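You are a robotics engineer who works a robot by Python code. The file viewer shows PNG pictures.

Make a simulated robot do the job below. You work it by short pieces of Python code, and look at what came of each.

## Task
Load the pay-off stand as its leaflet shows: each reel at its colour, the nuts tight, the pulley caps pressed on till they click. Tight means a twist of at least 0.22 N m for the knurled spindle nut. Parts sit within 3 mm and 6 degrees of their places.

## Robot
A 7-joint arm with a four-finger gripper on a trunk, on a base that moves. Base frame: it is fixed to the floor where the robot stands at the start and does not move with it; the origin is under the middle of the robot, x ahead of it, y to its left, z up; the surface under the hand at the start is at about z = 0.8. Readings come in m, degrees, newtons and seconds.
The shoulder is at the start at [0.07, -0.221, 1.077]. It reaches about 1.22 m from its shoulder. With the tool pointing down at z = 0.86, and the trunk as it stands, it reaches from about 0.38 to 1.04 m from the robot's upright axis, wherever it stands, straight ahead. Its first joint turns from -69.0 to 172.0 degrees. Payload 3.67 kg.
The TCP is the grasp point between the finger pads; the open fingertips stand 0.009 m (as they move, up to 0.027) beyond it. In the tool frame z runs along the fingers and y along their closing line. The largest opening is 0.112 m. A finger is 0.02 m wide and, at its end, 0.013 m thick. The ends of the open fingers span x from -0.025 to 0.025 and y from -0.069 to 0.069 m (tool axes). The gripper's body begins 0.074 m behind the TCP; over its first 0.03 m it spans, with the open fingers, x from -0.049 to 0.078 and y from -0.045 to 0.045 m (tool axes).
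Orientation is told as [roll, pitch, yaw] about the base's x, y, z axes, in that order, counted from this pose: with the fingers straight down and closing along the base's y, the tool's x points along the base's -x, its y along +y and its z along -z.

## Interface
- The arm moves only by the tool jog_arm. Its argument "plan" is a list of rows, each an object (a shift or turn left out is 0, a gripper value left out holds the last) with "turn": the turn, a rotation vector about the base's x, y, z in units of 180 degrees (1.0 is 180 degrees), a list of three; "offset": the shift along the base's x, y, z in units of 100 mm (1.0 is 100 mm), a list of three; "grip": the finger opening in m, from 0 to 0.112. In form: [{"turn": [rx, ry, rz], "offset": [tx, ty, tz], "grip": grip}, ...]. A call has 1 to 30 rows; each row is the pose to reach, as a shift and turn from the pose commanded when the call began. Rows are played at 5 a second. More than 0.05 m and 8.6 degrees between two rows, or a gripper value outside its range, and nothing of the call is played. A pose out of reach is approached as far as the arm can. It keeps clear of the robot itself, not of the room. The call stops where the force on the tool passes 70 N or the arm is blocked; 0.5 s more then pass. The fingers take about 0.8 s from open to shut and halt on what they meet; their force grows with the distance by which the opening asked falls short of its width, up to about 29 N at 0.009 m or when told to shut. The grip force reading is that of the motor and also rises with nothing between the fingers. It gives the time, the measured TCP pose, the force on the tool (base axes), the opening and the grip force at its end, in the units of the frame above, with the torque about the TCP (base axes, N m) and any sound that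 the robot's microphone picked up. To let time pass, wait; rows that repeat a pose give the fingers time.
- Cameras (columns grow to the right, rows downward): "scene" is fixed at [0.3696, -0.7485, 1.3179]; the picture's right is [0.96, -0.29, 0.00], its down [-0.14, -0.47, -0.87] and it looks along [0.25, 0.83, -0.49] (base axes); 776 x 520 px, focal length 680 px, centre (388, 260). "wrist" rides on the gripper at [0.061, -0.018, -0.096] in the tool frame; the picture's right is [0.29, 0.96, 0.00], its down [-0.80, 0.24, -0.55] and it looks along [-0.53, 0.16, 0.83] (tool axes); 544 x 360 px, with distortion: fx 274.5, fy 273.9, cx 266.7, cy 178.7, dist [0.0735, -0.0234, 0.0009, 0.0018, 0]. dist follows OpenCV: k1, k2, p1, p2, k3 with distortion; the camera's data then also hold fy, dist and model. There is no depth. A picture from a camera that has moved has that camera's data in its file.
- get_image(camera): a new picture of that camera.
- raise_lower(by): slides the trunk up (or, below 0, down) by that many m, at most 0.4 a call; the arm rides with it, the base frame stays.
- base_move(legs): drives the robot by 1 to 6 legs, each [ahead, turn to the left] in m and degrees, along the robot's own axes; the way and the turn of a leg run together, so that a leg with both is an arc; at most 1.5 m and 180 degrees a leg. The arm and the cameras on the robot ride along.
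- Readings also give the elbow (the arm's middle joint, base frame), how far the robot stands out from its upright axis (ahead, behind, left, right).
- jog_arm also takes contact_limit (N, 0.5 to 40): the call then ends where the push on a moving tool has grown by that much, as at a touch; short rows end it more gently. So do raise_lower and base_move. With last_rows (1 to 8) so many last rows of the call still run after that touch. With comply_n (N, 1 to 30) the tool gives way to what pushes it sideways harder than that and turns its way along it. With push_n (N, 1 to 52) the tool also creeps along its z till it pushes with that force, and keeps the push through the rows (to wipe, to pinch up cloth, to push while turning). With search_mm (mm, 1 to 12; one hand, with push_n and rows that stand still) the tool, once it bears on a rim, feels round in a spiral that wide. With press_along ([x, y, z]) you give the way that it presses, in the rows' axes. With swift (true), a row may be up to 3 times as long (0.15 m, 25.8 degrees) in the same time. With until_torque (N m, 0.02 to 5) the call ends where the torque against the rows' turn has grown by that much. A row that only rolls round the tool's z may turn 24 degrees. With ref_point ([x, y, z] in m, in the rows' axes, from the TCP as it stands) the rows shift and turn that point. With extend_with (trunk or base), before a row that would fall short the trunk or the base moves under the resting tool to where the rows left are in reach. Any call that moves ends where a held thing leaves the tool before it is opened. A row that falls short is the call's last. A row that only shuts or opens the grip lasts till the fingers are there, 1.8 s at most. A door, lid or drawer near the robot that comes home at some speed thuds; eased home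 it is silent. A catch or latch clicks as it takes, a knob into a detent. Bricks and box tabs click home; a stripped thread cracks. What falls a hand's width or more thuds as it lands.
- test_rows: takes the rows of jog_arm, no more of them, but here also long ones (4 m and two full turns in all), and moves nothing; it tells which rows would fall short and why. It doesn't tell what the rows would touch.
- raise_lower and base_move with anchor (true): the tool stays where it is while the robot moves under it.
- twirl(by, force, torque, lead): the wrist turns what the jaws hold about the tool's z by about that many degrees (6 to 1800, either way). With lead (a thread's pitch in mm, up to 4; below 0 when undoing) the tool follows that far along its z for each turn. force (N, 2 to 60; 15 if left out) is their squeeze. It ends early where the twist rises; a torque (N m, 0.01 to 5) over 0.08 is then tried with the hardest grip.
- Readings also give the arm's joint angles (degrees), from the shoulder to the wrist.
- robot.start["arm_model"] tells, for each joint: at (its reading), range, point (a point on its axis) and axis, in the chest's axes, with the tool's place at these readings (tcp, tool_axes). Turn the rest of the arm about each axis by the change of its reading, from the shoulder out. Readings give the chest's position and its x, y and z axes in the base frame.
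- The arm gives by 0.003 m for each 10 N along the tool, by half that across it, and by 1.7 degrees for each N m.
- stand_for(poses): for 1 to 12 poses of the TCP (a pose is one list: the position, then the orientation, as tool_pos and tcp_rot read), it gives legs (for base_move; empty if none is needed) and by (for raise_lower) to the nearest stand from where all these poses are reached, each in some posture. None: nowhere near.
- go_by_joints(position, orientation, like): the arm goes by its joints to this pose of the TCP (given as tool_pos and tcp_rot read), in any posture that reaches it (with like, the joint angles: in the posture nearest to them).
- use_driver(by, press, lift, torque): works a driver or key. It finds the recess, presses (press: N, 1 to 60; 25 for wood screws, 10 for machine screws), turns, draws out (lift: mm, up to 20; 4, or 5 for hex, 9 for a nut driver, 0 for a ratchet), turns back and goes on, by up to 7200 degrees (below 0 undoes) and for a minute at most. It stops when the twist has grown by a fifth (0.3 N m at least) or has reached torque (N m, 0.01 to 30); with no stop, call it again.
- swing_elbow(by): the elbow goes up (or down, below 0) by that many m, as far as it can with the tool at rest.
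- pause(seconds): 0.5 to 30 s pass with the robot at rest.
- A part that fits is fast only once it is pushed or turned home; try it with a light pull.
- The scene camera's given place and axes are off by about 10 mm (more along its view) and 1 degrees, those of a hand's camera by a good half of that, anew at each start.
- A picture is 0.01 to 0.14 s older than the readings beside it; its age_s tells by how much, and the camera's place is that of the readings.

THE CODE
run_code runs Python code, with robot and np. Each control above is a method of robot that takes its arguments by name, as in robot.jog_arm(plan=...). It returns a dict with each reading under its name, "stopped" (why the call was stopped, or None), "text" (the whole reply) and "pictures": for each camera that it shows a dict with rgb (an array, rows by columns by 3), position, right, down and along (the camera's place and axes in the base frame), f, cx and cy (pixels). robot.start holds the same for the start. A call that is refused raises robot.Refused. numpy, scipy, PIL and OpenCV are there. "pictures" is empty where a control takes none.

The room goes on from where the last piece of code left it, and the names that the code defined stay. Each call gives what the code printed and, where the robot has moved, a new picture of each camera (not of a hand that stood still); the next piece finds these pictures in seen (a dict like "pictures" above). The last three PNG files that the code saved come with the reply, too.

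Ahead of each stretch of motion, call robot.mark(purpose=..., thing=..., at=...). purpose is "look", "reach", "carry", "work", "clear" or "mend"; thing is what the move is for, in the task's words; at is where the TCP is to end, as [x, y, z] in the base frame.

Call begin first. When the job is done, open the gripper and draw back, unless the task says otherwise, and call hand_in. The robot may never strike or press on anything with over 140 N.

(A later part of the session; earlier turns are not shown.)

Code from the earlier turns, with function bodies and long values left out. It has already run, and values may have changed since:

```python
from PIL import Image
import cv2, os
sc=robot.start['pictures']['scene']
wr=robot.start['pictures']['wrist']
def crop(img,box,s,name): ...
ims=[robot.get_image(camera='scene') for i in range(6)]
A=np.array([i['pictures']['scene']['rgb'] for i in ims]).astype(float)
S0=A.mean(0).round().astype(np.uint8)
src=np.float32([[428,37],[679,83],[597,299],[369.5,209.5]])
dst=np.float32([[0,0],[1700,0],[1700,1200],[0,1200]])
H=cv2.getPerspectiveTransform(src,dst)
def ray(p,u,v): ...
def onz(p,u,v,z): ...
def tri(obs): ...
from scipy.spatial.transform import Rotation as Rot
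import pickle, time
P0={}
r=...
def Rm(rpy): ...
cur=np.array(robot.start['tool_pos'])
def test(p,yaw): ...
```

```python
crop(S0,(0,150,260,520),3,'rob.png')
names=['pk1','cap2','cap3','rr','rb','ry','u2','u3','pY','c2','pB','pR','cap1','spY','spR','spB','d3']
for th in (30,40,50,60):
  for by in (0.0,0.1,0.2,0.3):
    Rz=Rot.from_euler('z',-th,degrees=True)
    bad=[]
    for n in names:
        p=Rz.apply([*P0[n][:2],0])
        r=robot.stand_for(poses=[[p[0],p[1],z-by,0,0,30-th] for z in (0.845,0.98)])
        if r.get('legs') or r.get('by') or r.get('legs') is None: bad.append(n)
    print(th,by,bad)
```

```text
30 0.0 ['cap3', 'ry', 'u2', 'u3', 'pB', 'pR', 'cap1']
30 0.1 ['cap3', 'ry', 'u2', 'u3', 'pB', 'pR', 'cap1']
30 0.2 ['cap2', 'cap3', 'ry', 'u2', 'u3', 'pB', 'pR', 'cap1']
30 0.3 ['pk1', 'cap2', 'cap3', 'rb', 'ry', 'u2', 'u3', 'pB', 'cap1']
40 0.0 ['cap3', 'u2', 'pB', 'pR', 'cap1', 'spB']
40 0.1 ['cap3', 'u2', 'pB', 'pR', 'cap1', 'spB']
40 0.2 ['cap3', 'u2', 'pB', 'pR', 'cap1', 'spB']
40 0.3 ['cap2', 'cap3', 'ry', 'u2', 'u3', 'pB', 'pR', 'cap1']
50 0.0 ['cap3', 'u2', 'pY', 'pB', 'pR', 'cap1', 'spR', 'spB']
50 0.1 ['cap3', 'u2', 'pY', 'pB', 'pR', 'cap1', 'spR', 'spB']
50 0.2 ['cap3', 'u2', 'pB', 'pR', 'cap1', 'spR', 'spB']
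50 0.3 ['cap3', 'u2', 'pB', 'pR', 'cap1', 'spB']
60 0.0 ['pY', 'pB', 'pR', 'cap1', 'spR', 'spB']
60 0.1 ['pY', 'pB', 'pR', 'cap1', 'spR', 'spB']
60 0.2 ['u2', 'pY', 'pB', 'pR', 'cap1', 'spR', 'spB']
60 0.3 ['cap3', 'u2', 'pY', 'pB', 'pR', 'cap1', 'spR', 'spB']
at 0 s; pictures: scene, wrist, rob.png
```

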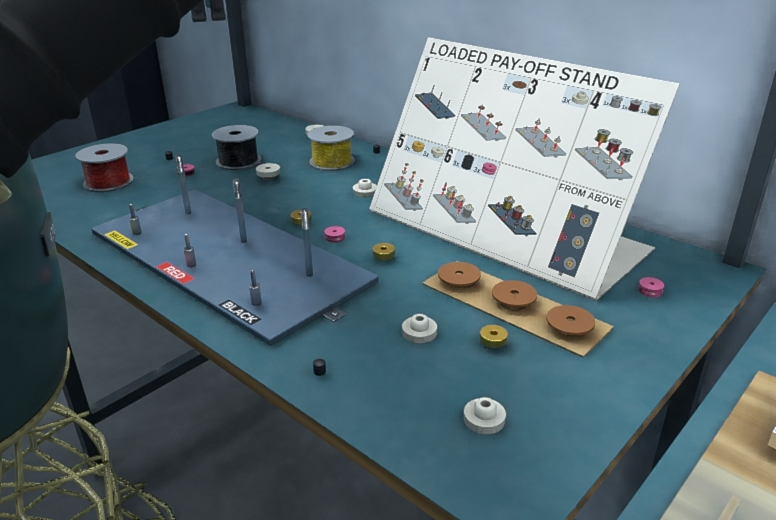

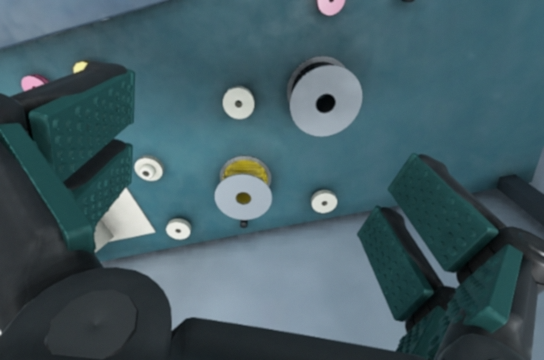

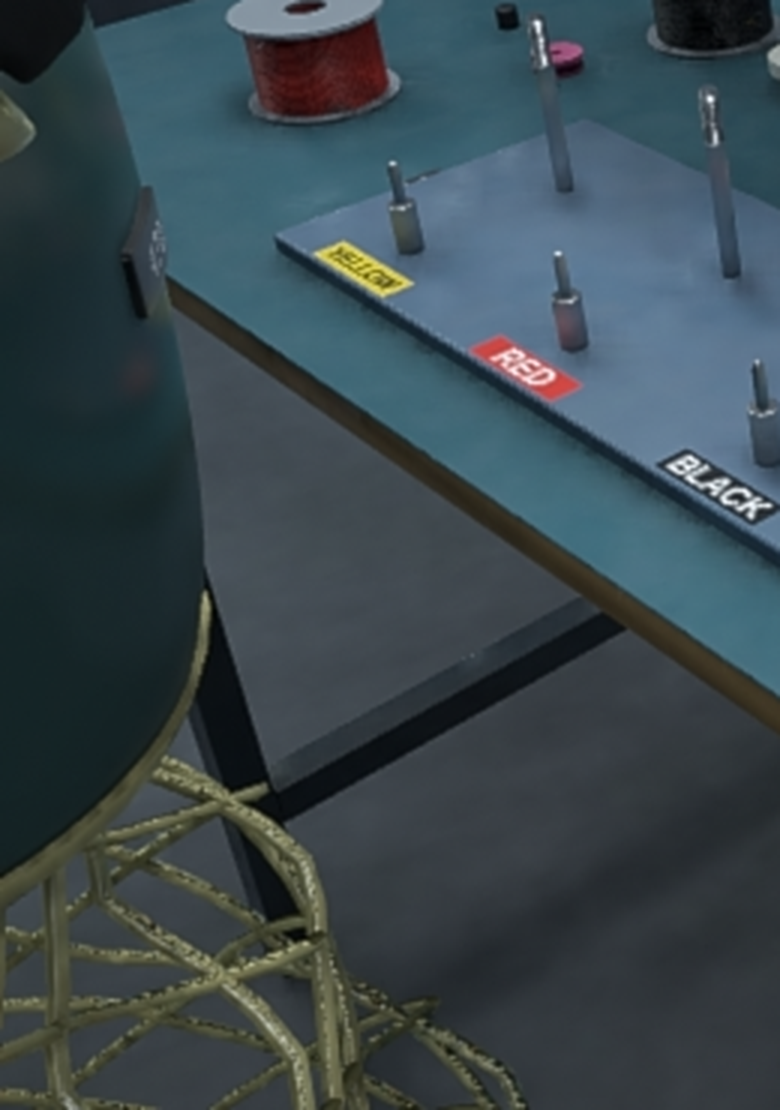

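```python
nrm=np.array([0.856,0.517]);tng=np.array([-0.517,0.856])
t0=time.time()
names=['pk1','cap3','u2','pY','c2','pB','pR','cap1','rr','cap2','d3']
for s in (0.1,0.17,0.24):
 for th in (10,20,30,40):
  for by in (0.0,0.15):
    o=s*tng
    Rz=Rot.from_euler('z',-th,degrees=True)
    bad=[]
    for n in names:
        p=Rz.apply([*(P0[n][:2]-o),0])
        r=robot.stand_for(poses=[[p[0],p[1],z-by,0,0,30-th] for z in (0.845,0.96)])
        if r.get('legs') or r.get('by') or r.get('legs') is None: bad.append(n)
    print(s,th,by,bad)
print(time.time()-t0)
```

```text
0.1 10 0.0 ['pk1', 'cap3', 'u2']
0.1 10 0.15 ['pk1', 'cap3', 'u2']
0.1 20 0.0 ['pk1', 'cap3', 'u2', 'pB', 'pR']
0.1 20 0.15 ['pk1', 'cap3', 'u2', 'pB', 'pR']
0.1 30 0.0 ['pk1', 'cap3', 'u2', 'pB', 'pR', 'cap1']
0.1 30 0.15 ['pk1', 'cap3', 'u2', 'pB', 'pR', 'cap1']
0.1 40 0.0 ['cap3', 'u2', 'pY', 'pB', 'pR', 'cap1']
0.1 40 0.15 ['pk1', 'cap3', 'u2', 'pY', 'pB', 'pR', 'cap1']
0.17 10 0.0 ['pk1', 'cap3', 'u2']
0.17 10 0.15 ['pk1', 'cap3', 'u2']
0.17 20 0.0 ['pk1', 'cap3', 'u2', 'pB', 'pR']
0.17 20 0.15 ['pk1', 'cap3', 'u2', 'pB', 'pR']
0.17 30 0.0 ['pk1', 'cap3', 'u2', 'pY', 'pB', 'pR']
0.17 30 0.15 ['pk1', 'cap3', 'u2', 'pY', 'pB', 'pR']
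0.17 40 0.0 ['pk1', 'cap3', 'pY', 'pB', 'pR']
0.17 40 0.15 ['pk1', 'cap3', 'pY', 'pB', 'pR']
0.24 10 0.0 ['pk1', 'cap3', 'u2', 'd3']
0.24 10 0.15 ['pk1', 'cap3', 'u2', 'd3']
0.24 20 0.0 ['pk1', 'cap3', 'u2', 'pY', 'pR']
0.24 20 0.15 ['pk1', 'cap3', 'u2', 'pY', 'pR']
0.24 30 0.0 ['pk1', 'cap3', 'u2', 'pY', 'pB', 'pR']
0.24 30 0.15 ['pk1', 'cap3', 'u2', 'pY', 'pB', 'pR']
0.24 40 0.0 ['pk1', 'pY', 'pB', 'pR']
0.24 40 0.15 ['pk1', 'cap3', 'pY', 'pB', 'pR']
83.6213436126709
at 0 s; pictures: scene, wrist
```

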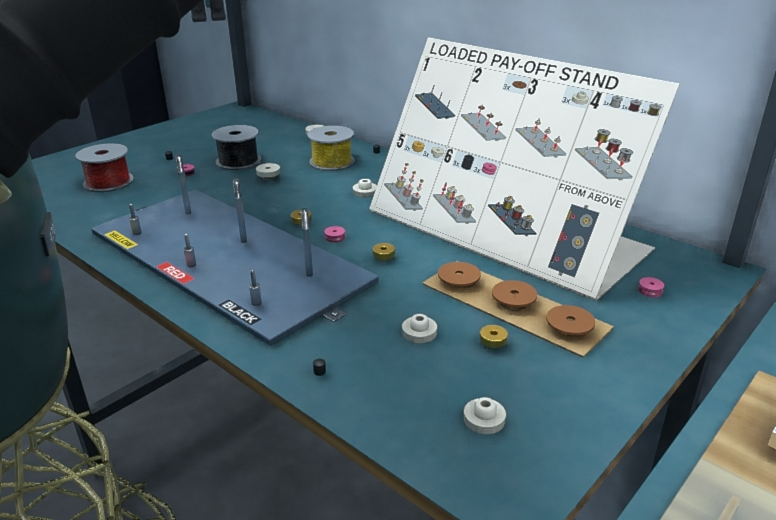

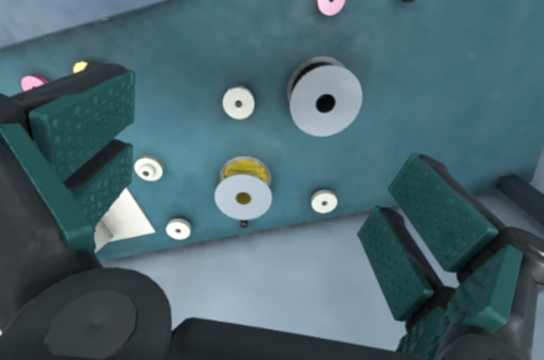

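```python
def reach(p,yaw,th,by,o=(0,0),zs=(0.98,0.845)):
    Rz=Rot.from_euler('z',-th,degrees=True)
    q=Rz.apply([p[0]-o[0],p[1]-o[1],0])
    plan=[dict(offset=list((np.array([0.55,0.15,1.05-by])-cur)*10),turn=[0,0,0])]+[dict(offset=list((np.array([q[0],q[1],z-by])-cur)*10),turn=[0,0,(yaw-th)/180]) for z in zs]
    t=robot.test_rows(plan=plan)['text']
    return t.startswith('every'),t
t0=time.time()
names=['pk1','cap3','u2','u3','ry','rb','rr','cap2','pk3','c3','pY','pB','pR','spY','spR','spB','cap1','c2','n1']
for by in (0,0.12,0.24):
  for th in (0,15,25,35,45):
    print(by,th,[n for n in names if not reach(P0[n],30,th,by)[0]])
print(time.time()-t0)
```

```text
0 0 ['cap3', 'u2', 'ry', 'rb', 'rr', 'cap2', 'pk3']
0 15 ['u2', 'cap2', 'pB', 'cap1']
0 25 ['pB', 'pR', 'cap1']
0 35 ['pB', 'pR', 'cap1']
0 45 ['pB', 'pR', 'spB', 'cap1', 'c2']
0.12 0 ['cap3', 'u2', 'ry', 'rb', 'rr', 'cap2', 'pk3']
0.12 15 ['u2', 'cap2', 'pB', 'cap1']
0.12 25 ['pB', 'pR', 'cap1']
0.12 35 ['pB', 'pR', 'cap1', 'c2']
0.12 45 ['pB', 'pR', 'spB', 'cap1', 'c2']
0.24 0 ['cap3', 'u2', 'ry', 'rb', 'rr', 'cap2', 'pk3']
0.24 15 ['u2', 'cap2', 'cap1']
0.24 25 ['pB', 'cap1']
0.24 35 ['pB', 'pR', 'cap1']
0.24 45 ['pB', 'pR', 'spB', 'cap1', 'c2']
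80.58836722373962
at 0 s; pictures: scene, wrist
```

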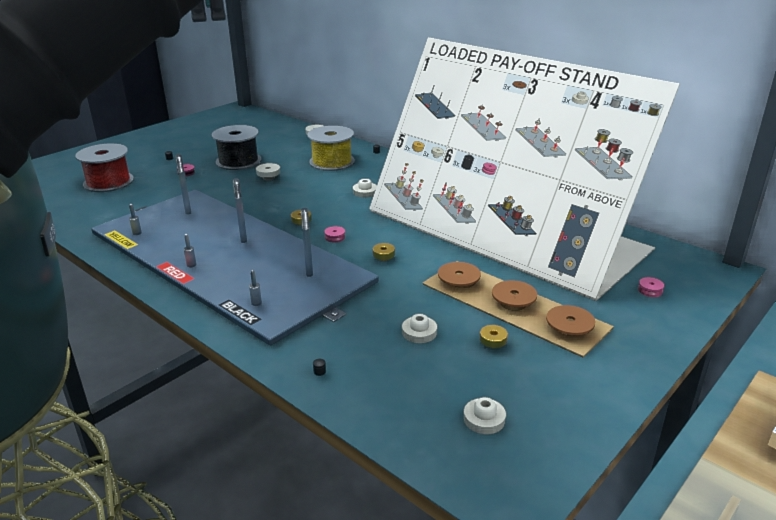

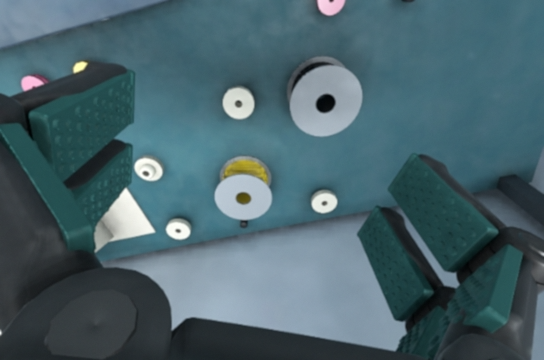

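```python
LOG=[dict(tag='start',pos=np.array(robot.start['tool_pos']),rpy=np.array(robot.start['tcp_rot']),w=robot.start['gripper_width'],wrist=wr,scene=dict(sc,rgb=S0))]
ST=dict(robot.start)
def upd(r,show=True):
    global ST
    if 'tool_pos' in r: ST={**ST,**{k:v for k,v in r.items() if k!='pictures'}}
    if show:
        print('t',r.get('time'),'pos',r.get('tool_pos'),'rot',r.get('tcp_rot'),'F',r.get('force'),'T',r.get('torque'),'w',r.get('gripper_width'),'ff',r.get('finger_force'),'STOP' if r['stopped'] else '',r['stopped'] or '')
        known=('time:','tool_pos','tcp_rot','force:','torque:','gripper_width','finger_force','joint angles','elbow:','trunk travel','robot x','stands out','chest ')
        for l in r['text'].split('\n'):
            if l and not l.startswith(known): print('   >',l)
    return r
def pos(): return np.array(ST['tool_pos'],float)
def rot(): return Rm(ST['tcp_rot'])
def snap(tag,n=3):
    out={}
    for c in ('wrist','scene'):
        ps=[robot.get_image(camera=c)['pictures'][c] for i in range(n)]
        p=dict(ps[-1]);p['rgb']=np.mean([q['rgb'] for q in ps],0).round().astype(np.uint8);out[c]=p
    LOG.append(dict(tag=tag,pos=pos(),rpy=np.array(ST['tcp_rot']),w=ST['gripper_width'],joints=ST['joint angles'],base=ST['robot x, y, heading'],**out))
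    return len(LOG)-1
def path_rows(wps,yaw=None,grip=None,step=0.045,blend=0.04,gspan=(0,1),rspan=(0,1),R1=None,ease=(True,True)):
    p0=pos();R0=rot()
    pts=[p0]+[np.array(w,float) for w in wps]
    dense=[pts[0]]
    for i in range(1,len(pts)-1):
        a,b,c=pts[i-1],pts[i],pts[i+1]
        la,lc=np.linalg.norm(b-a),np.linalg.norm(c-b)
        r=min(blend,la*(0.5 if i>1 else 0.7),lc*(0.5 if i<len(pts)-2 else 0.7))
        A=b+(a-b)/max(la,1e-9)*r;C=b+(c-b)/max(lc,1e-9)*r
        for t in np.linspace(0,1,12): dense.append((1-t)**2*A+2*t*(1-t)*b+t*t*C)
    dense.append(pts[-1]);dense=np.array(dense)
    s=np.r_[0,np.cumsum(np.linalg.norm(np.diff(dense,axis=0),axis=1))];L=s[-1]
    if R1 is None: R1=R0 if yaw is None else Rm([0,0,yaw])
    rv=(R1*R0.inv()).as_rotvec(degrees=True)
    for n in range(1,31):
        v=np.ones(n)
        if ease[0]: v=np.minimum(v,np.r_[0.4,0.75,np.ones(40)][:n])
        if ease[1]: v=np.minimum(v,np.r_[0.3,0.65,np.ones(40)][:n][::-1])
        u=np.cumsum(v)/v.sum()
        ur=np.clip((u-rspan[0])/(rspan[1]-rspan[0]),0,1)
        if L/v.sum()<=step and np.max(np.diff(np.r_[0,ur]))*np.linalg.norm(rv)<=8.0: break
    rows=[];g0=ST.get('gcmd',ST['gripper_width'])
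    for k in range(n):
        p=np.array([np.interp(u[k]*L,s,dense[:,j]) for j in range(3)]) if L>1e-9 else p0
        row=dict(offset=[float(x) for x in (p-p0)*10],turn=[float(x) for x in rv*ur[k]/180])
        if grip is not None and u[k]>=gspan[0]: row['grip']=float(grip)
        rows.append(row)
    return rows
def go(wps,check=True,show=True,jog={},**kw):
    rows=path_rows(wps,**kw)
    if check:
        t=robot.test_rows(plan=rows)['text']
        if not t.startswith('every'): print('NOT MOVED:',t);raise RuntimeError('reach')
    return upd(robot.jog_arm(plan=rows,**jog),show)
def showw(i,s=3,box=(0,0,544,360),name=None): crop(LOG[i]['wrist']['rgb'],box,s,name or f'w{i}.png')
robot.mark(purpose='reach',thing='brown disc',at=[0.70,0.0,0.86])
go([[0.37,0.28,1.06]],yaw=10);i=snap('A');showw(i)
go([[0.45,0.09,1.02]],yaw=22);i=snap('B');showw(i)
print(ST['joint angles'],ST['elbow'])
```

```text
t 1.9 pos [0.3694, 0.2785, 1.0585] rot [0.4, -0.1, 9.9] F [0.6, 1.0, -0.3] T [0.02, 0.0, 0.01] w 0.1122 ff 0.1  
   > joints allow a turn about the tool's z of: [280.0, -100.0]
t 3.7 pos [0.4517, 0.0908, 1.0211] rot [-0.2, 0.1, 22.3] F [-0.3, 0.1, -0.3] T [0.02, 0.0, -0.02] w 0.1122 ff 0.0  
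   > joints allow a turn about the tool's z of: [320.0, -80.0]
[109.0, 22.0, 94.1, 126.0, 111.0, 88.9, -97.8] [0.5378, -0.3811, 1.2392]
at 4 s; pictures: scene, wrist, w1.png, w2.png
```

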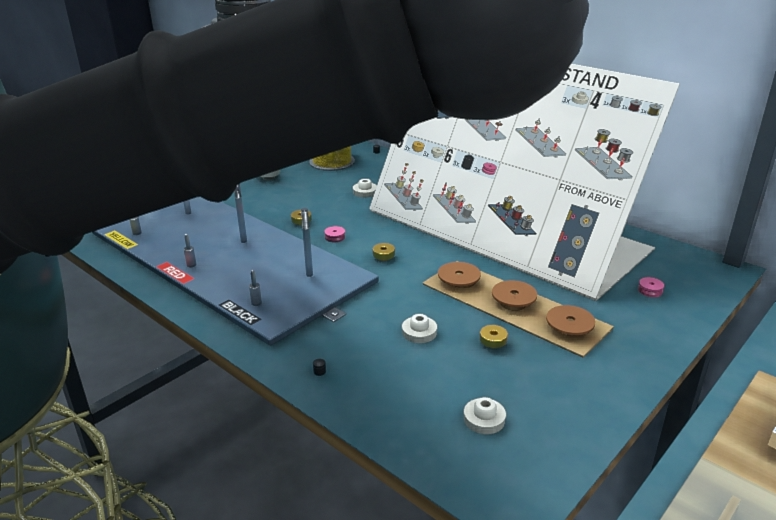

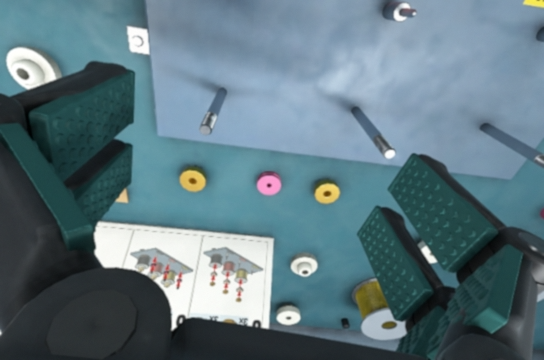

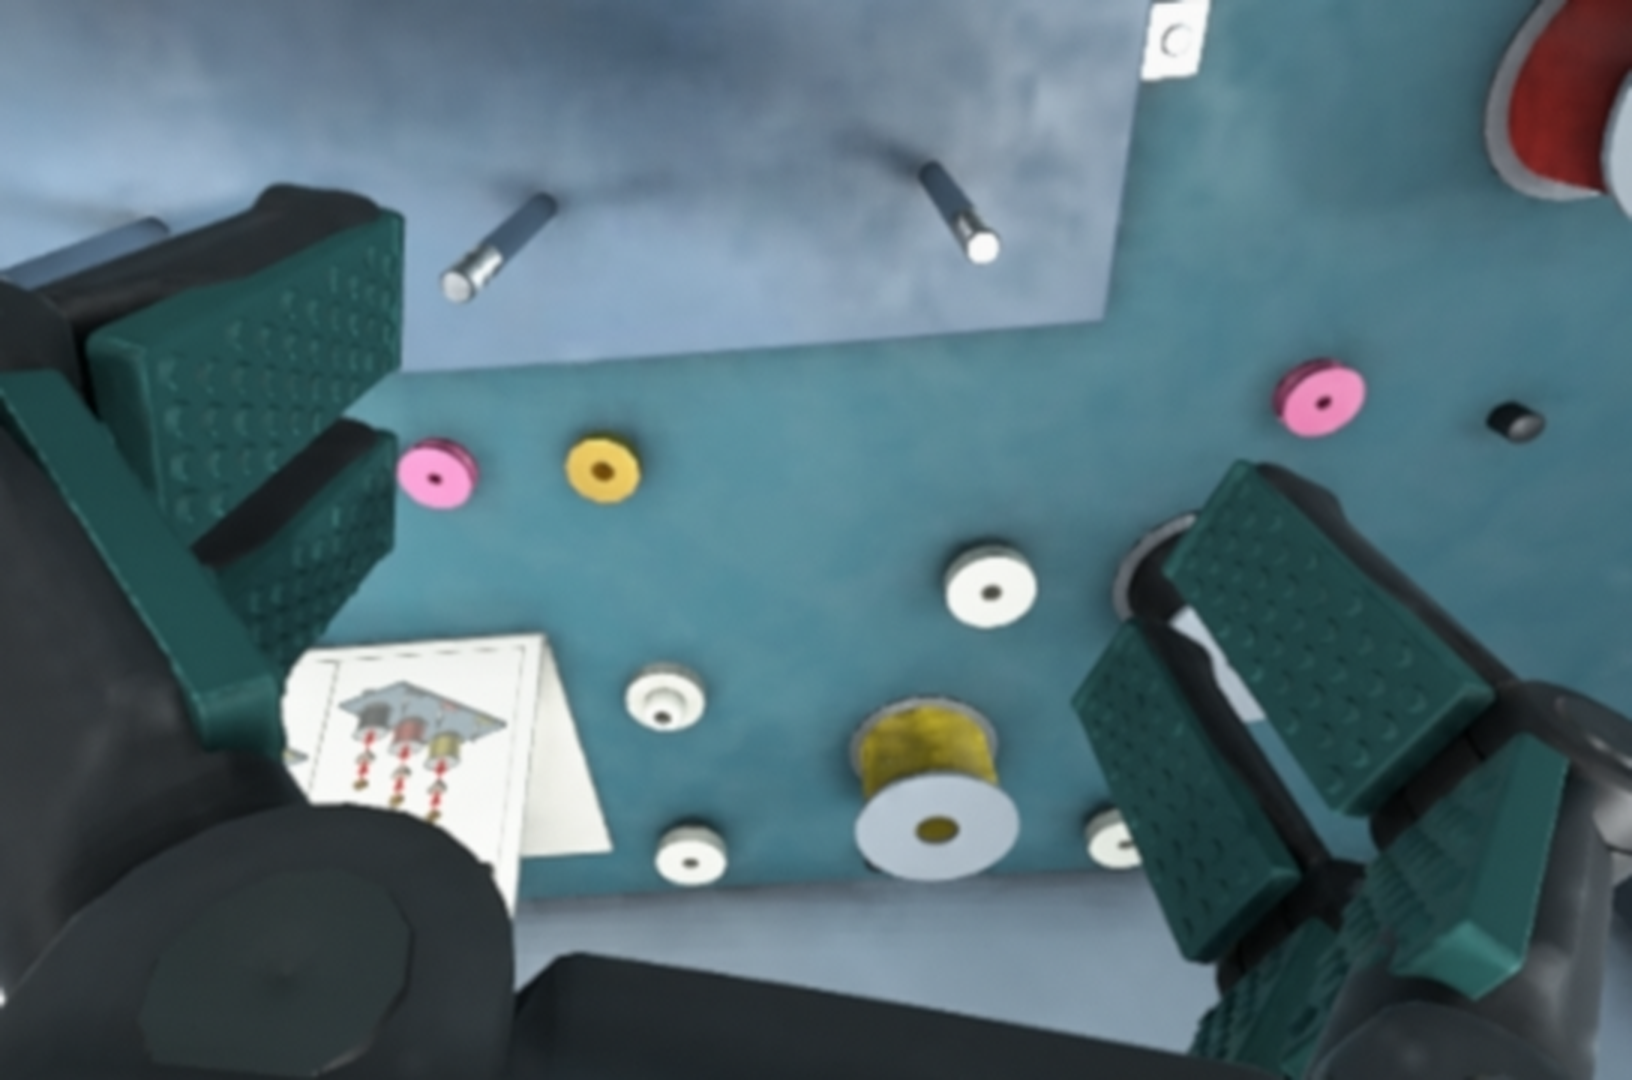

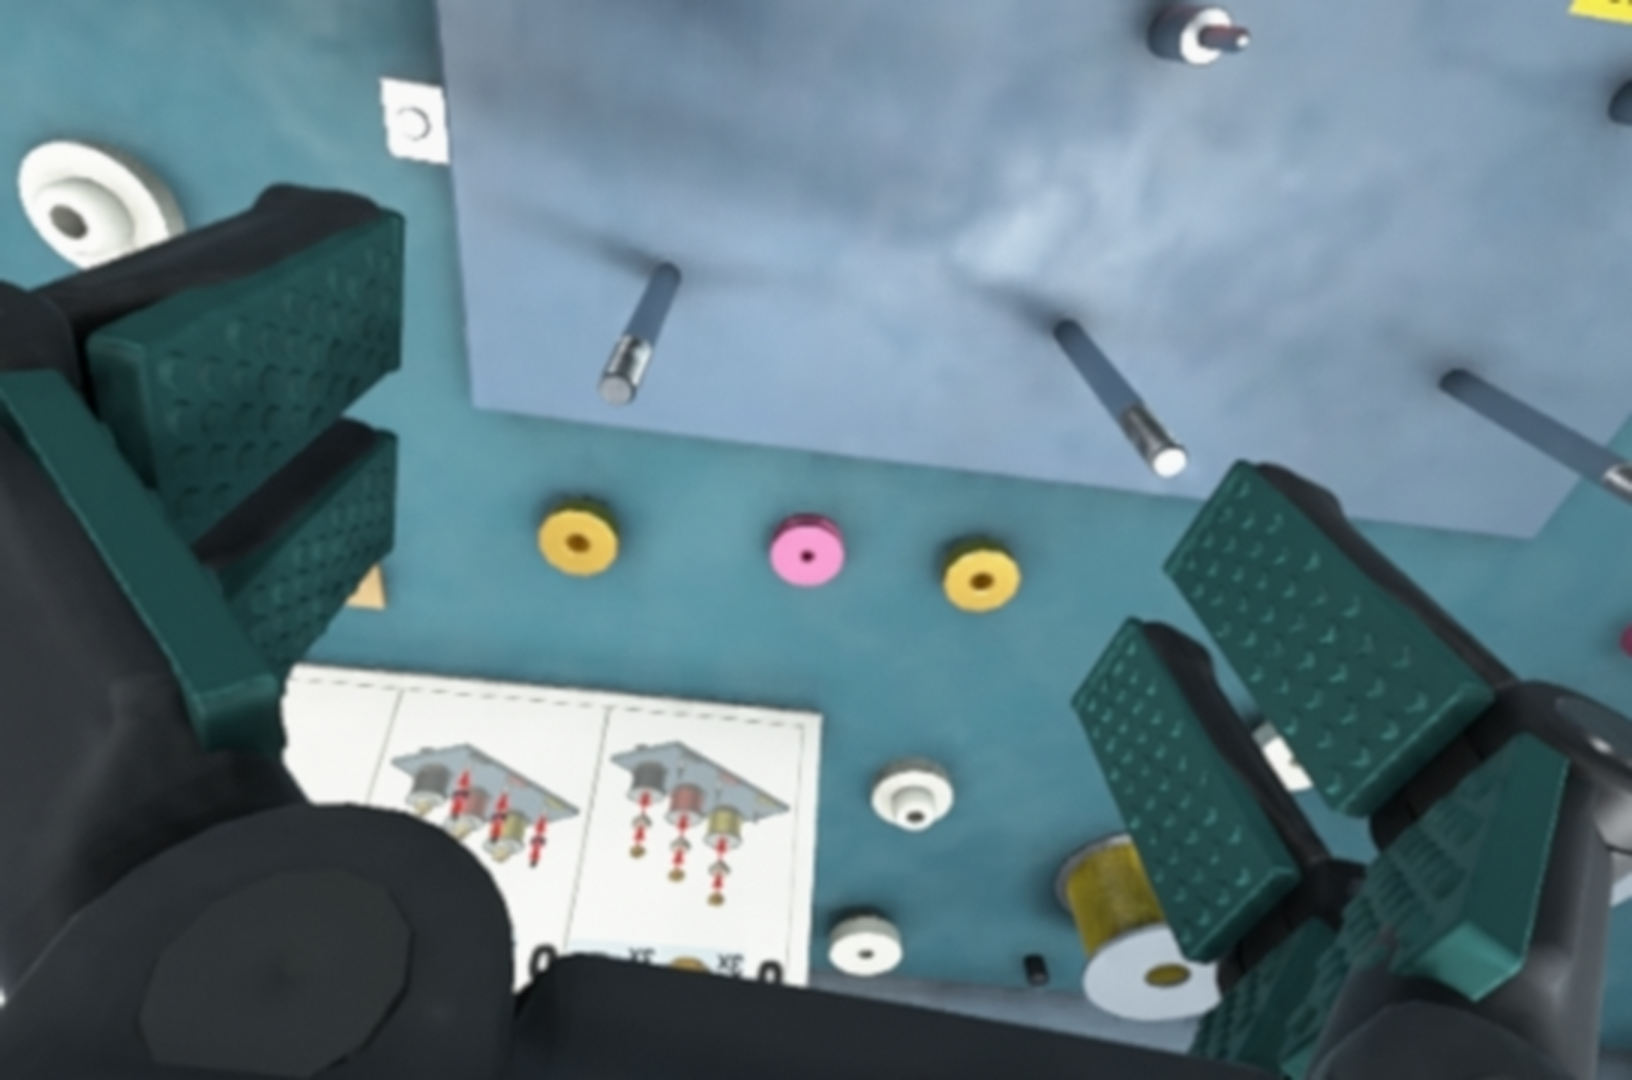

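```python
go([[0.60,-0.02,0.98]],yaw=30);i=snap('C');showw(i)
go([[0.69,-0.003,0.91]],yaw=30,grip=0.08);i=snap('D');showw(i)
print(ST['joint angles'],ST['elbow'])
for L in LOG:
    p=L['wrist'];R=Rm(L['rpy'])*Rot.from_matrix(np.diag([-1,1,-1]))
    print(R.inv().apply(p['position']-L['pos']).round(4),R.inv().apply(p['right']).round(4),R.inv().apply(p['along']).round(4))
```

```text
t 5.5 pos [0.6004, -0.02, 0.9803] rot [-0.1, 0.0, 29.5] F [1.0, 0.0, 0.6] T [-0.02, -0.01, -0.03] w 0.1122 ff 0.0  
   > joints allow a turn about the tool's z of: [340.0, -40.0]
t 7.5 pos [0.6891, -0.0026, 0.9095] rot [-0.1, 0.0, 30.1] F [1.5, -0.7, -0.1] T [0.0, 0.04, -0.05] w 0.0801 ff 0.0  
   > joints allow a turn about the tool's z of: [310.0, -30.0]
[98.0, 30.8, 86.6, 106.3, 96.7, 88.8, -134.9] [0.5306, -0.4548, 1.1353]
[ 0.0611 -0.0175 -0.096 ] [ 2.867e-01  9.580e-01 -1.000e-04] [-0.5321  0.1593  0.8316]
[ 0.0594 -0.0161 -0.0975] [0.2884 0.9574 0.0018] [-0.5291  0.1578  0.8338]
[ 0.061  -0.0172 -0.0969] [ 2.888e-01  9.574e-01 -3.000e-04] [-0.5298  0.1602  0.8329]
[ 0.0622 -0.0159 -0.097 ] [0.2903 0.957  0.001 ] [-0.5315  0.1604  0.8317]
[ 0.0605 -0.0169 -0.0966] [2.881e-01 9.576e-01 6.000e-04] [-0.531   0.1591  0.8323]
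at 8 s; pictures: scene, wrist, w3.png, w4.png
```

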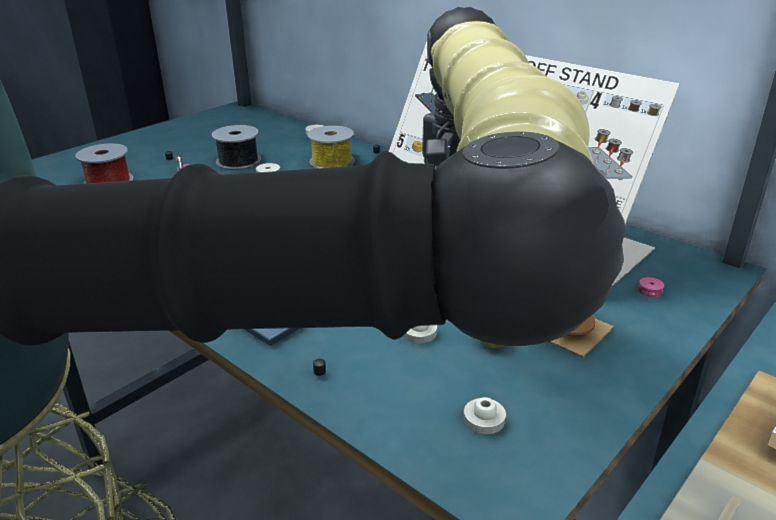

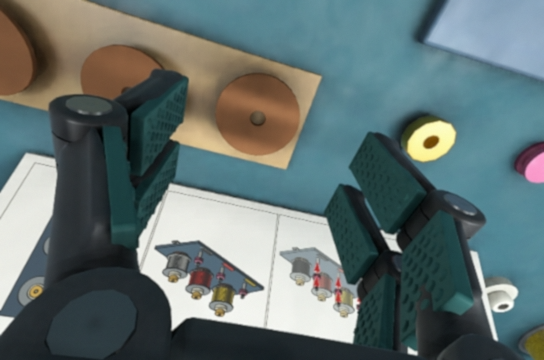

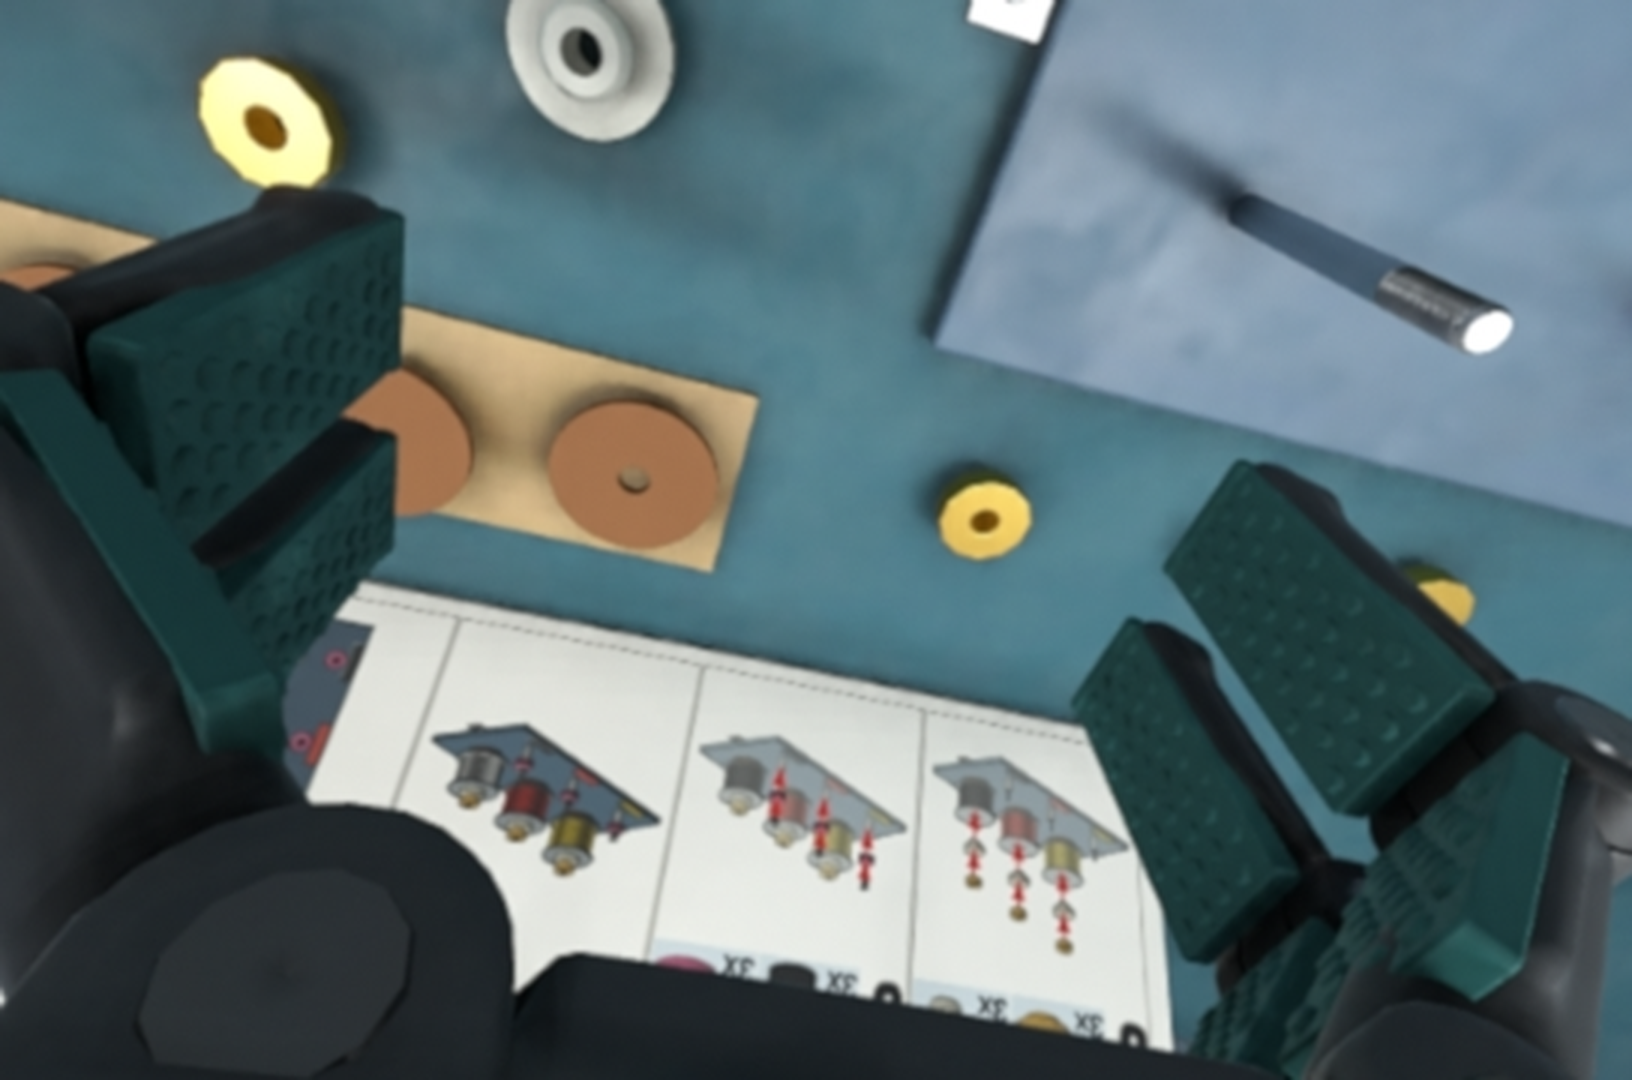

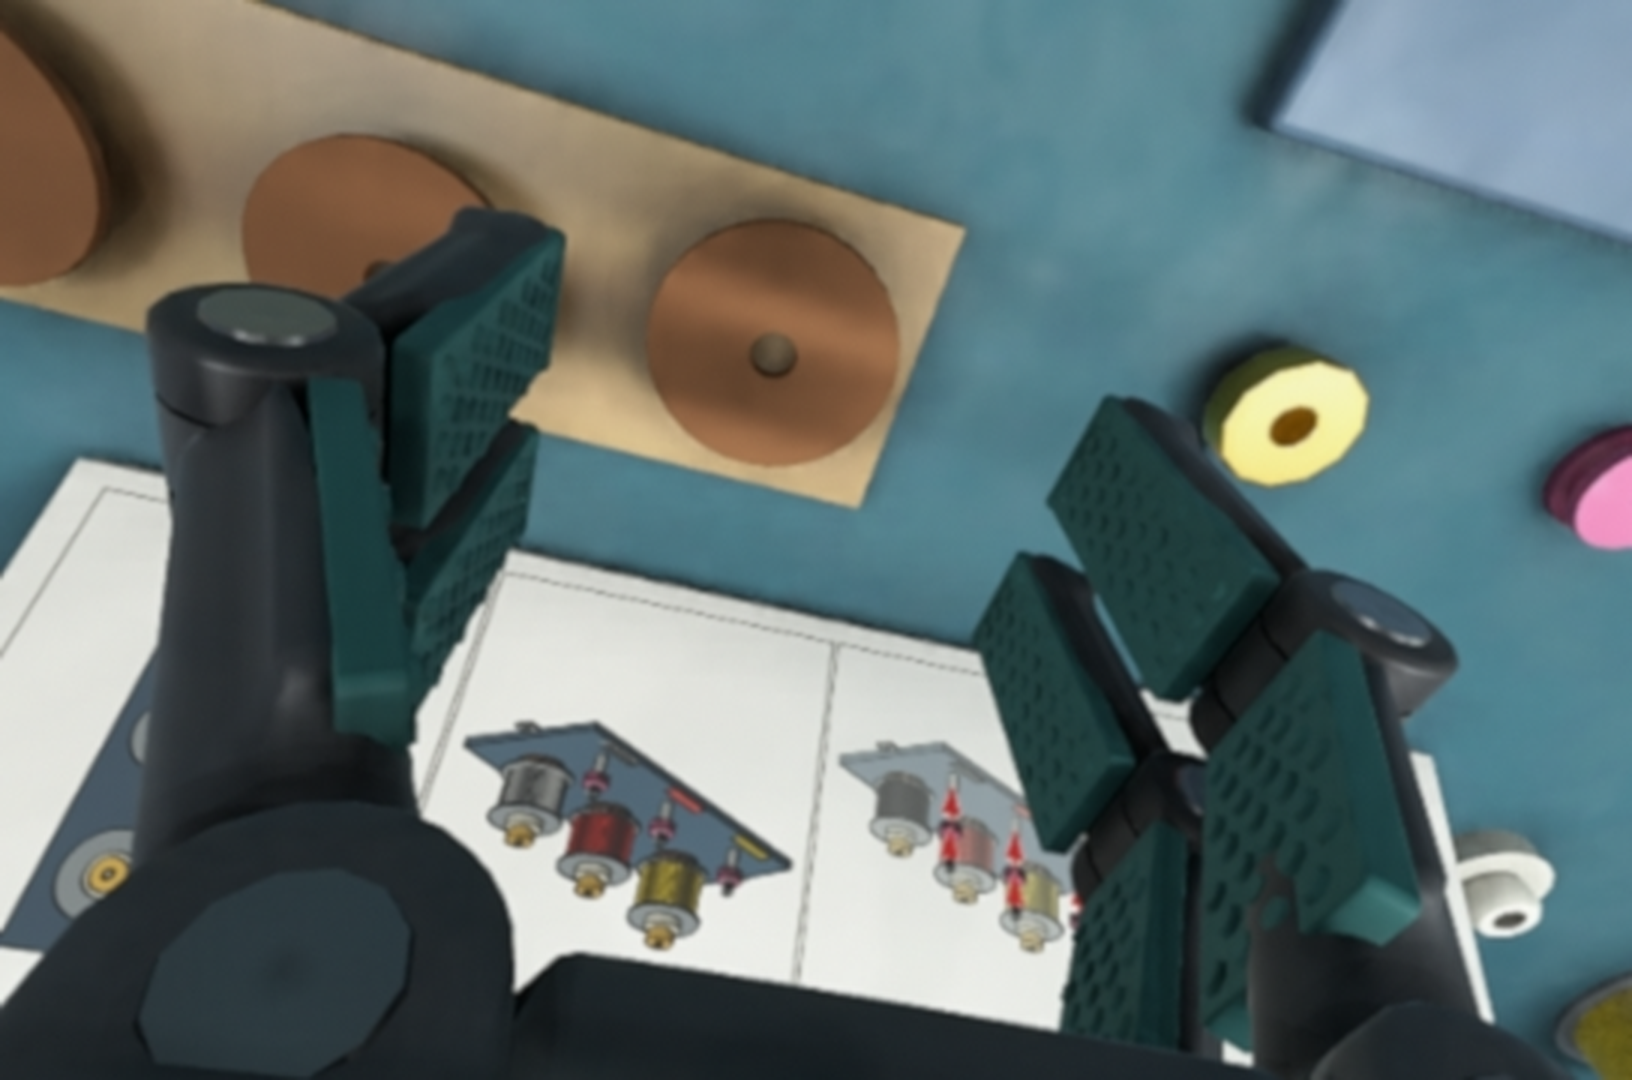

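```python
from scipy.optimize import least_squares
print(seen['wrist']['position'],LOG[-1]['wrist']['position'],seen['wrist']['right'],LOG[-1]['wrist']['right'])
F0=Rot.from_matrix(np.diag([-1.,1,-1]))
def camR(p):
    M=np.array([p['right'],p['down'],p['along']],float).T
    U,_,V=np.linalg.svd(M);return U@V
Rt0=(Rm(LOG[0]['rpy'])*F0).as_matrix()
CAM_R=Rt0.T@camR(wr); CAM_T=Rt0.T@(wr['position']-LOG[0]['pos'])
def tool_from_cam(p):
    Rt=camR(p)@CAM_R.T; return np.array(p['position'])-Rt@CAM_T,Rt
for L in LOG:
    t,R=tool_from_cam(L['wrist']);print(L['tag'],L['pos'],L['rpy'],t.round(4),(Rot.from_matrix(R)*F0.inv()).as_euler('xyz',degrees=True).round(2))
OBS=[]
def add(view,s,d,o=(0,0),sig=0.4):
    for n,(X,Y) in d.items(): OBS.append((view,n,o[0]+(X+.5)/s-.5,o[1]+(Y+.5)/s-.5,sig))
add(0,3,dict(u1=(716,311),rb=(976,310),ry=(730,595),c3=(437,520),u2=(973,609),u3=(535,692),cap3=(732,673),lfb=(466,694)))
add(1,3,dict(spR=(458,286),spY=(983,246),pk2=(435,478),n3=(602,470),u1=(991,592),pk3=(1323,402),cap2=(1526,424),c3=(662,716),u3=(690,862),ry=(937,829),u2=(1126,844),BL=(1103,319),lf1=(543,635),lfb=(611,850)))
add(2,3,dict(spB=(617,389),spR=(1169,461),n2=(578,542),pk2=(807,555),n3=(981,581),c1=(68,221),c3=(915,816),u3=(865,954),ry=(1167,974),cap3=(1038,977),pR=(1242,40),BR=(473,405),BL=(1533,537),lf1=(821,715),tabR=(412,123),cd2=(384,608)))
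add(3,3,dict(n1=(265,128),c1=(581,49),d1=(634,479),n2=(985,520),spB=(1487,332),BR=(936,345),cd1=(758,398),cd2=(713,572)))
add(4,3,dict(d1=(773,355),n2=(1293,426),BR=(1273,127),cd1=(965,230),cd2=(858,507),c3=(1510,919),lf2=(78,459)))
add('s',4,dict(rr=(166,168),rb=(701,91),ry=(1082,92),u1=(832,231),c3=(1220,284),cap3=(1266,145),cap2=(436,171),pk3=(503,230),pk2=(1099,484),n2=(1294,552),spY=(474,185),spR=(705,279),spB=(978,398),pY=(283,377),pR=(504,497),pB=(770,642),FL=(128,475),FR=(840,920),BR=(1274,668),BL=(537,319),tabR=(1098,814),cap1=(1037,1008),lf1=(1240,398)),o=(60,110))
add('s',3.5,dict(d1=(557,254),d2=(751,322),d3=(947,414),c1=(419,414),c2=(649,712),n1=(678,464),pk1=(1232,292),cd1=(431,291),lf2=(1039,348)),o=(300,200))
KW=np.array([[wr['f'],0,wr['cx']],[0,wr['fy'],wr['cy']],[0,0,1]]);DW=np.array(wr['dist'],float)
def projc(Xc,wrist=True):
    Xc=np.atleast_2d(Xc);x=Xc[:,0]/Xc[:,2];y=Xc[:,1]/Xc[:,2]
    if not wrist: return np.c_[sc['f']*x+sc['cx'],sc['f']*y+sc['cy']]
    r2=x*x+y*y;k1,k2,p1,p2,_=DW;g=1+k1*r2+k2*r2*r2
    return np.c_[KW[0,0]*(x*g+2*p1*x*y+p2*(r2+2*x*x))+KW[0,2],KW[1,1]*(y*g+p1*(r2+2*y*y)+2*p2*x*y)+KW[1,2]]
def rv(v): return Rot.from_rotvec(v).as_matrix()
def toolpose(i):
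    L=LOG[i];t,R=tool_from_cam(L['wrist']);R2=(Rm(L['rpy'])*F0).as_matrix()
    return (t+L['pos'])/2,Rot.from_matrix([R,R2]).mean().as_matrix()
GRP=dict(sp=['spY','spR','spB'],p=['pY','pR','pB'],d=['d1','d2','d3'],c=['c1','c2','c3','u1','u2','u3'],n=['n1','n2','n3'],pk=['pk1','pk2','pk3'],cap=['cap1','cap2','cap3'],r=['rr','rb','ry'],pl=['FL','FR','BL','BR'],cd=['cd1','cd2'],lf=['lf1','lf2','lfb'])
def bundle():
    global CAL,PT,DV
    nm=sorted({o[1] for o in OBS});vs=sorted({o[0] for o in OBS if o[0]!='s'})
    TP={v:toolpose(v) for v in vs}
    x0=np.zeros(12+6*len(vs)+3*len(nm));k0=12+6*len(vs)
    for j,n in enumerate(nm):
        ob=[(sc if o[0]=='s' else LOG[o[0]]['wrist'],o[2],o[3]) for o in OBS if o[1]==n]
        x0[k0+3*j:k0+3*j+3]=tri(ob)[0] if len(ob)>1 else onz(*ob[0],0.84)
    Rs=camR(sc)
    def f(x,rep=False):
        X={n:x[k0+3*j:k0+3*j+3] for j,n in enumerate(nm)};C={'s':(sc['position']+x[6:9],Rs@rv(x[9:12]))}
        for j,v in enumerate(vs):
            d=x[12+6*j:18+6*j];t,R=TP[v];t=t+d[:3];R=rv(d[3:])@R
            C[v]=(t+R@(CAM_T+x[:3]),R@CAM_R@rv(x[3:6]))
        r=[]
        for v,n,u,w,s in OBS:
            o,R=C[v];e=projc(R.T@(X[n]-o),v!='s')[0]-[u,w];r+=list(e/s)
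            if rep and np.linalg.norm(e)>0.8: print('  res',v,n,e.round(2))
        if rep: print('rms px',np.sqrt(np.mean(np.square(r)))*0.4)
        r+=list(x[:3]/0.004)+list(x[3:6]/0.008)+list(x[6:9]/0.012)+list(x[9:12]/0.017)
        for j in range(len(vs)): d=x[12+6*j:18+6*j];r+=list(d[:3]/0.0005)+list(d[3:]/0.002)
        for g in GRP.values():
            z=np.array([X[n][2] for n in g if n in X]);r+=list((z-z.mean())/0.0002)
        return np.array(r)
    s=least_squares(f,x0,loss='soft_l1',x_scale=0.001);x=s.x;f(x,True)
    sd=np.sqrt(np.diag(np.linalg.inv(s.jac.T@s.jac)))
    CAL=x[:12];PT={n:x[k0+3*j:k0+3*j+3] for j,n in enumerate(nm)};DV={v:x[12+6*j:18+6*j] for j,v in enumerate(vs)}
    print('wrist',(x[:3]*1e3).round(1),np.degrees(x[3:6]).round(2),'sd',(sd[:3]*1e3).round(1),np.degrees(sd[3:6]).round(2));print('scene',(x[6:9]*1e3).round(1),np.degrees(x[9:12]).round(2))
    for v in vs: print(v,(DV[v][:3]*1e3).round(2),np.degrees(DV[v][3:]).round(2))
    for n in nm: print(n,PT[n].round(4))
bundle()
```

```text
[ 0.6451 -0.0474  1.0061] [ 0.6451 -0.0474  1.0061] [-0.7295  0.684  -0.0023] [-0.7295  0.684  -0.0023]
start [0.4252 0.4739 1.1104] [0. 0. 0.] [0.4252 0.4739 1.1104] [0. 0. 0.]
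A [0.3694 0.2785 1.0585] [ 0.4 -0.1  9.9] [0.3705 0.2799 1.0598] [ 0.23  0.08 10.  ]
B [0.4517 0.0908 1.0211] [-0.2  0.1 22.3] [0.4514 0.0911 1.0219] [-0.22  0.23 22.43]
C [ 0.6004 -0.02    0.9803] [-0.1  0.  29.5] [ 0.5985 -0.019   0.9813] [-0.16 -0.   29.71]
D [ 0.6891 -0.0026  0.9095] [-0.1  0.  30.1] [ 0.6892 -0.0018  0.91  ] [-0.16  0.06 30.18]
  res s spY [-0.06 -0.97]
  res s BR [-0.32 -0.81]
  res s BL [0.92 0.06]
rms px 0.2088701839974267
wrist [-0.3 -0.2  0.3] [-0.05  0.34  0.  ] sd [3.  3.  3.8] [0.15 0.14 0.15]
scene [ 0.4 -1.1  1. ] [-0.92 -0.11  0.51]
0 [-0.07 -0.13 -0.04] [-0.03 -0.01 -0.  ]
1 [0.22 0.17 0.19] [ 0.03  0.01 -0.01]
2 [-0.45 -0.02 -0.02] [-0.06  0.08 -0.03]
3 [ 0.19  0.06 -0.39] [ 0.03 -0.05  0.04]
4 [ 0.03 -0.08  0.2 ] [ 0.04 -0.    0.02]
BL [0.361  0.4226 0.8114]
BR [0.5918 0.0391 0.8113]
FL [0.1932 0.3195 0.8113]
FR [ 0.4232 -0.0633  0.8113]
c1 [ 0.6078 -0.0919  0.8231]
c2 [ 0.623  -0.2591  0.8231]
c3 [0.6547 0.339  0.8231]
cap1 [ 0.4717 -0.1261  0.8134]
cap2 [0.3198 0.6184 0.8134]
cap3 [0.7292 0.5218 0.8134]
cd1 [0.65   0.0138 0.804 ]
cd2 [0.718  0.0549 0.8041]
d1 [0.6993 0.0011 0.8193]
d2 [ 0.7509 -0.0678  0.8193]
d3 [ 0.7911 -0.1443  0.8193]
lf1 [0.6423 0.2623 0.8051]
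lf2 [ 0.8592 -0.0991  0.8051]
lfb [0.8043 0.3596 0.8051]
n1 [ 0.6878 -0.1399  0.8169]
n2 [0.6194 0.1037 0.8169]
n3 [0.5224 0.2563 0.8169]
pB [0.4181 0.0203 0.864 ]
pR [0.3408 0.1491 0.864 ]
pY [0.2635 0.2771 0.864 ]
pk1 [ 0.9457 -0.0968  0.8126]
pk2 [0.5636 0.1884 0.8126]
pk3 [0.3498 0.5322 0.8126]
rb [0.4529 0.5618 0.8607]
rr [0.2067 0.5348 0.8607]
ry [0.6305 0.4993 0.8607]
spB [0.4995 0.0701 0.9157]
spR [0.4222 0.1988 0.9157]
spY [0.345  0.3268 0.9156]
tabR [ 0.5143 -0.0231  0.8052]
u1 [0.498  0.4562 0.823 ]
u2 [0.629  0.6446 0.8231]
u3 [0.7705 0.4048 0.8231]
at 8 s; pictures: none, as the robot has not moved
```

```python
def px3(a): return (np.array(a,float)+.5)/3-.5
fo=px3([(1243,461),(1164,568),(1133,619),(1071,702),(403,213),(401,370),(396,433),(395,549)])
f8=px3([(1111,397),(1047,499),(1023,552),(973,637),(565,232),(549,368),(537,428),(527,533)])
def ff(x,free=False):
    Rc=CAM_R@rv(CAL[3:6]);o=CAM_T+x[:3];r=[]
    for uv,w,z in ((fo,0.1122,0.009),(f8,0.0801,x[3])):
        a,b=0.025+x[4],0.005+x[5]
        X=np.array([[xx,s*(w/2+x[6]),z] for s in (1,-1) for xx in (a,b,-b,-a)])
        r+=list((projc((X-o)@Rc)-uv).ravel())
    return np.r_[r,x[4]/0.001,x[5]/0.001,x[6]/0.001]
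s=least_squares(ff,np.array([0,0,0,.02,0,0,0.]),x_scale=1e-3);print((s.x*1e3).round(2),ff(s.x).round(1))
print(np.sqrt(np.diag(np.linalg.inv(s.jac.T@s.jac)))*0.4e3)
crop(LOG[2]['wrist']['rgb'],(340,140,544,340),7,'a.png');crop(LOG[2]['wrist']['rgb'],(0,40,200,240),7,'b.png')
```

```text
[-0.56 -1.53  1.87 20.73 -0.1   0.03  0.29] [-0.4 -0.9  0.4  0.2 -0.4 -0.5  0.8  0.4  0.1  0.5 -0.5 -0.5  0.5  0.6
 -0.6  0.  -0.5 -1.   0.5  1.4 -0.5 -0.1  0.4  0.1  0.3  0.2 -0.4  0.1
  0.9 -0.  -0.6 -0.5 -0.1  0.   0.3]
[0.29317073 0.09992304 0.46992997 0.20181901 0.13514062 0.07332552
 0.23591398]
at 8 s; pictures: a.png, b.png
```

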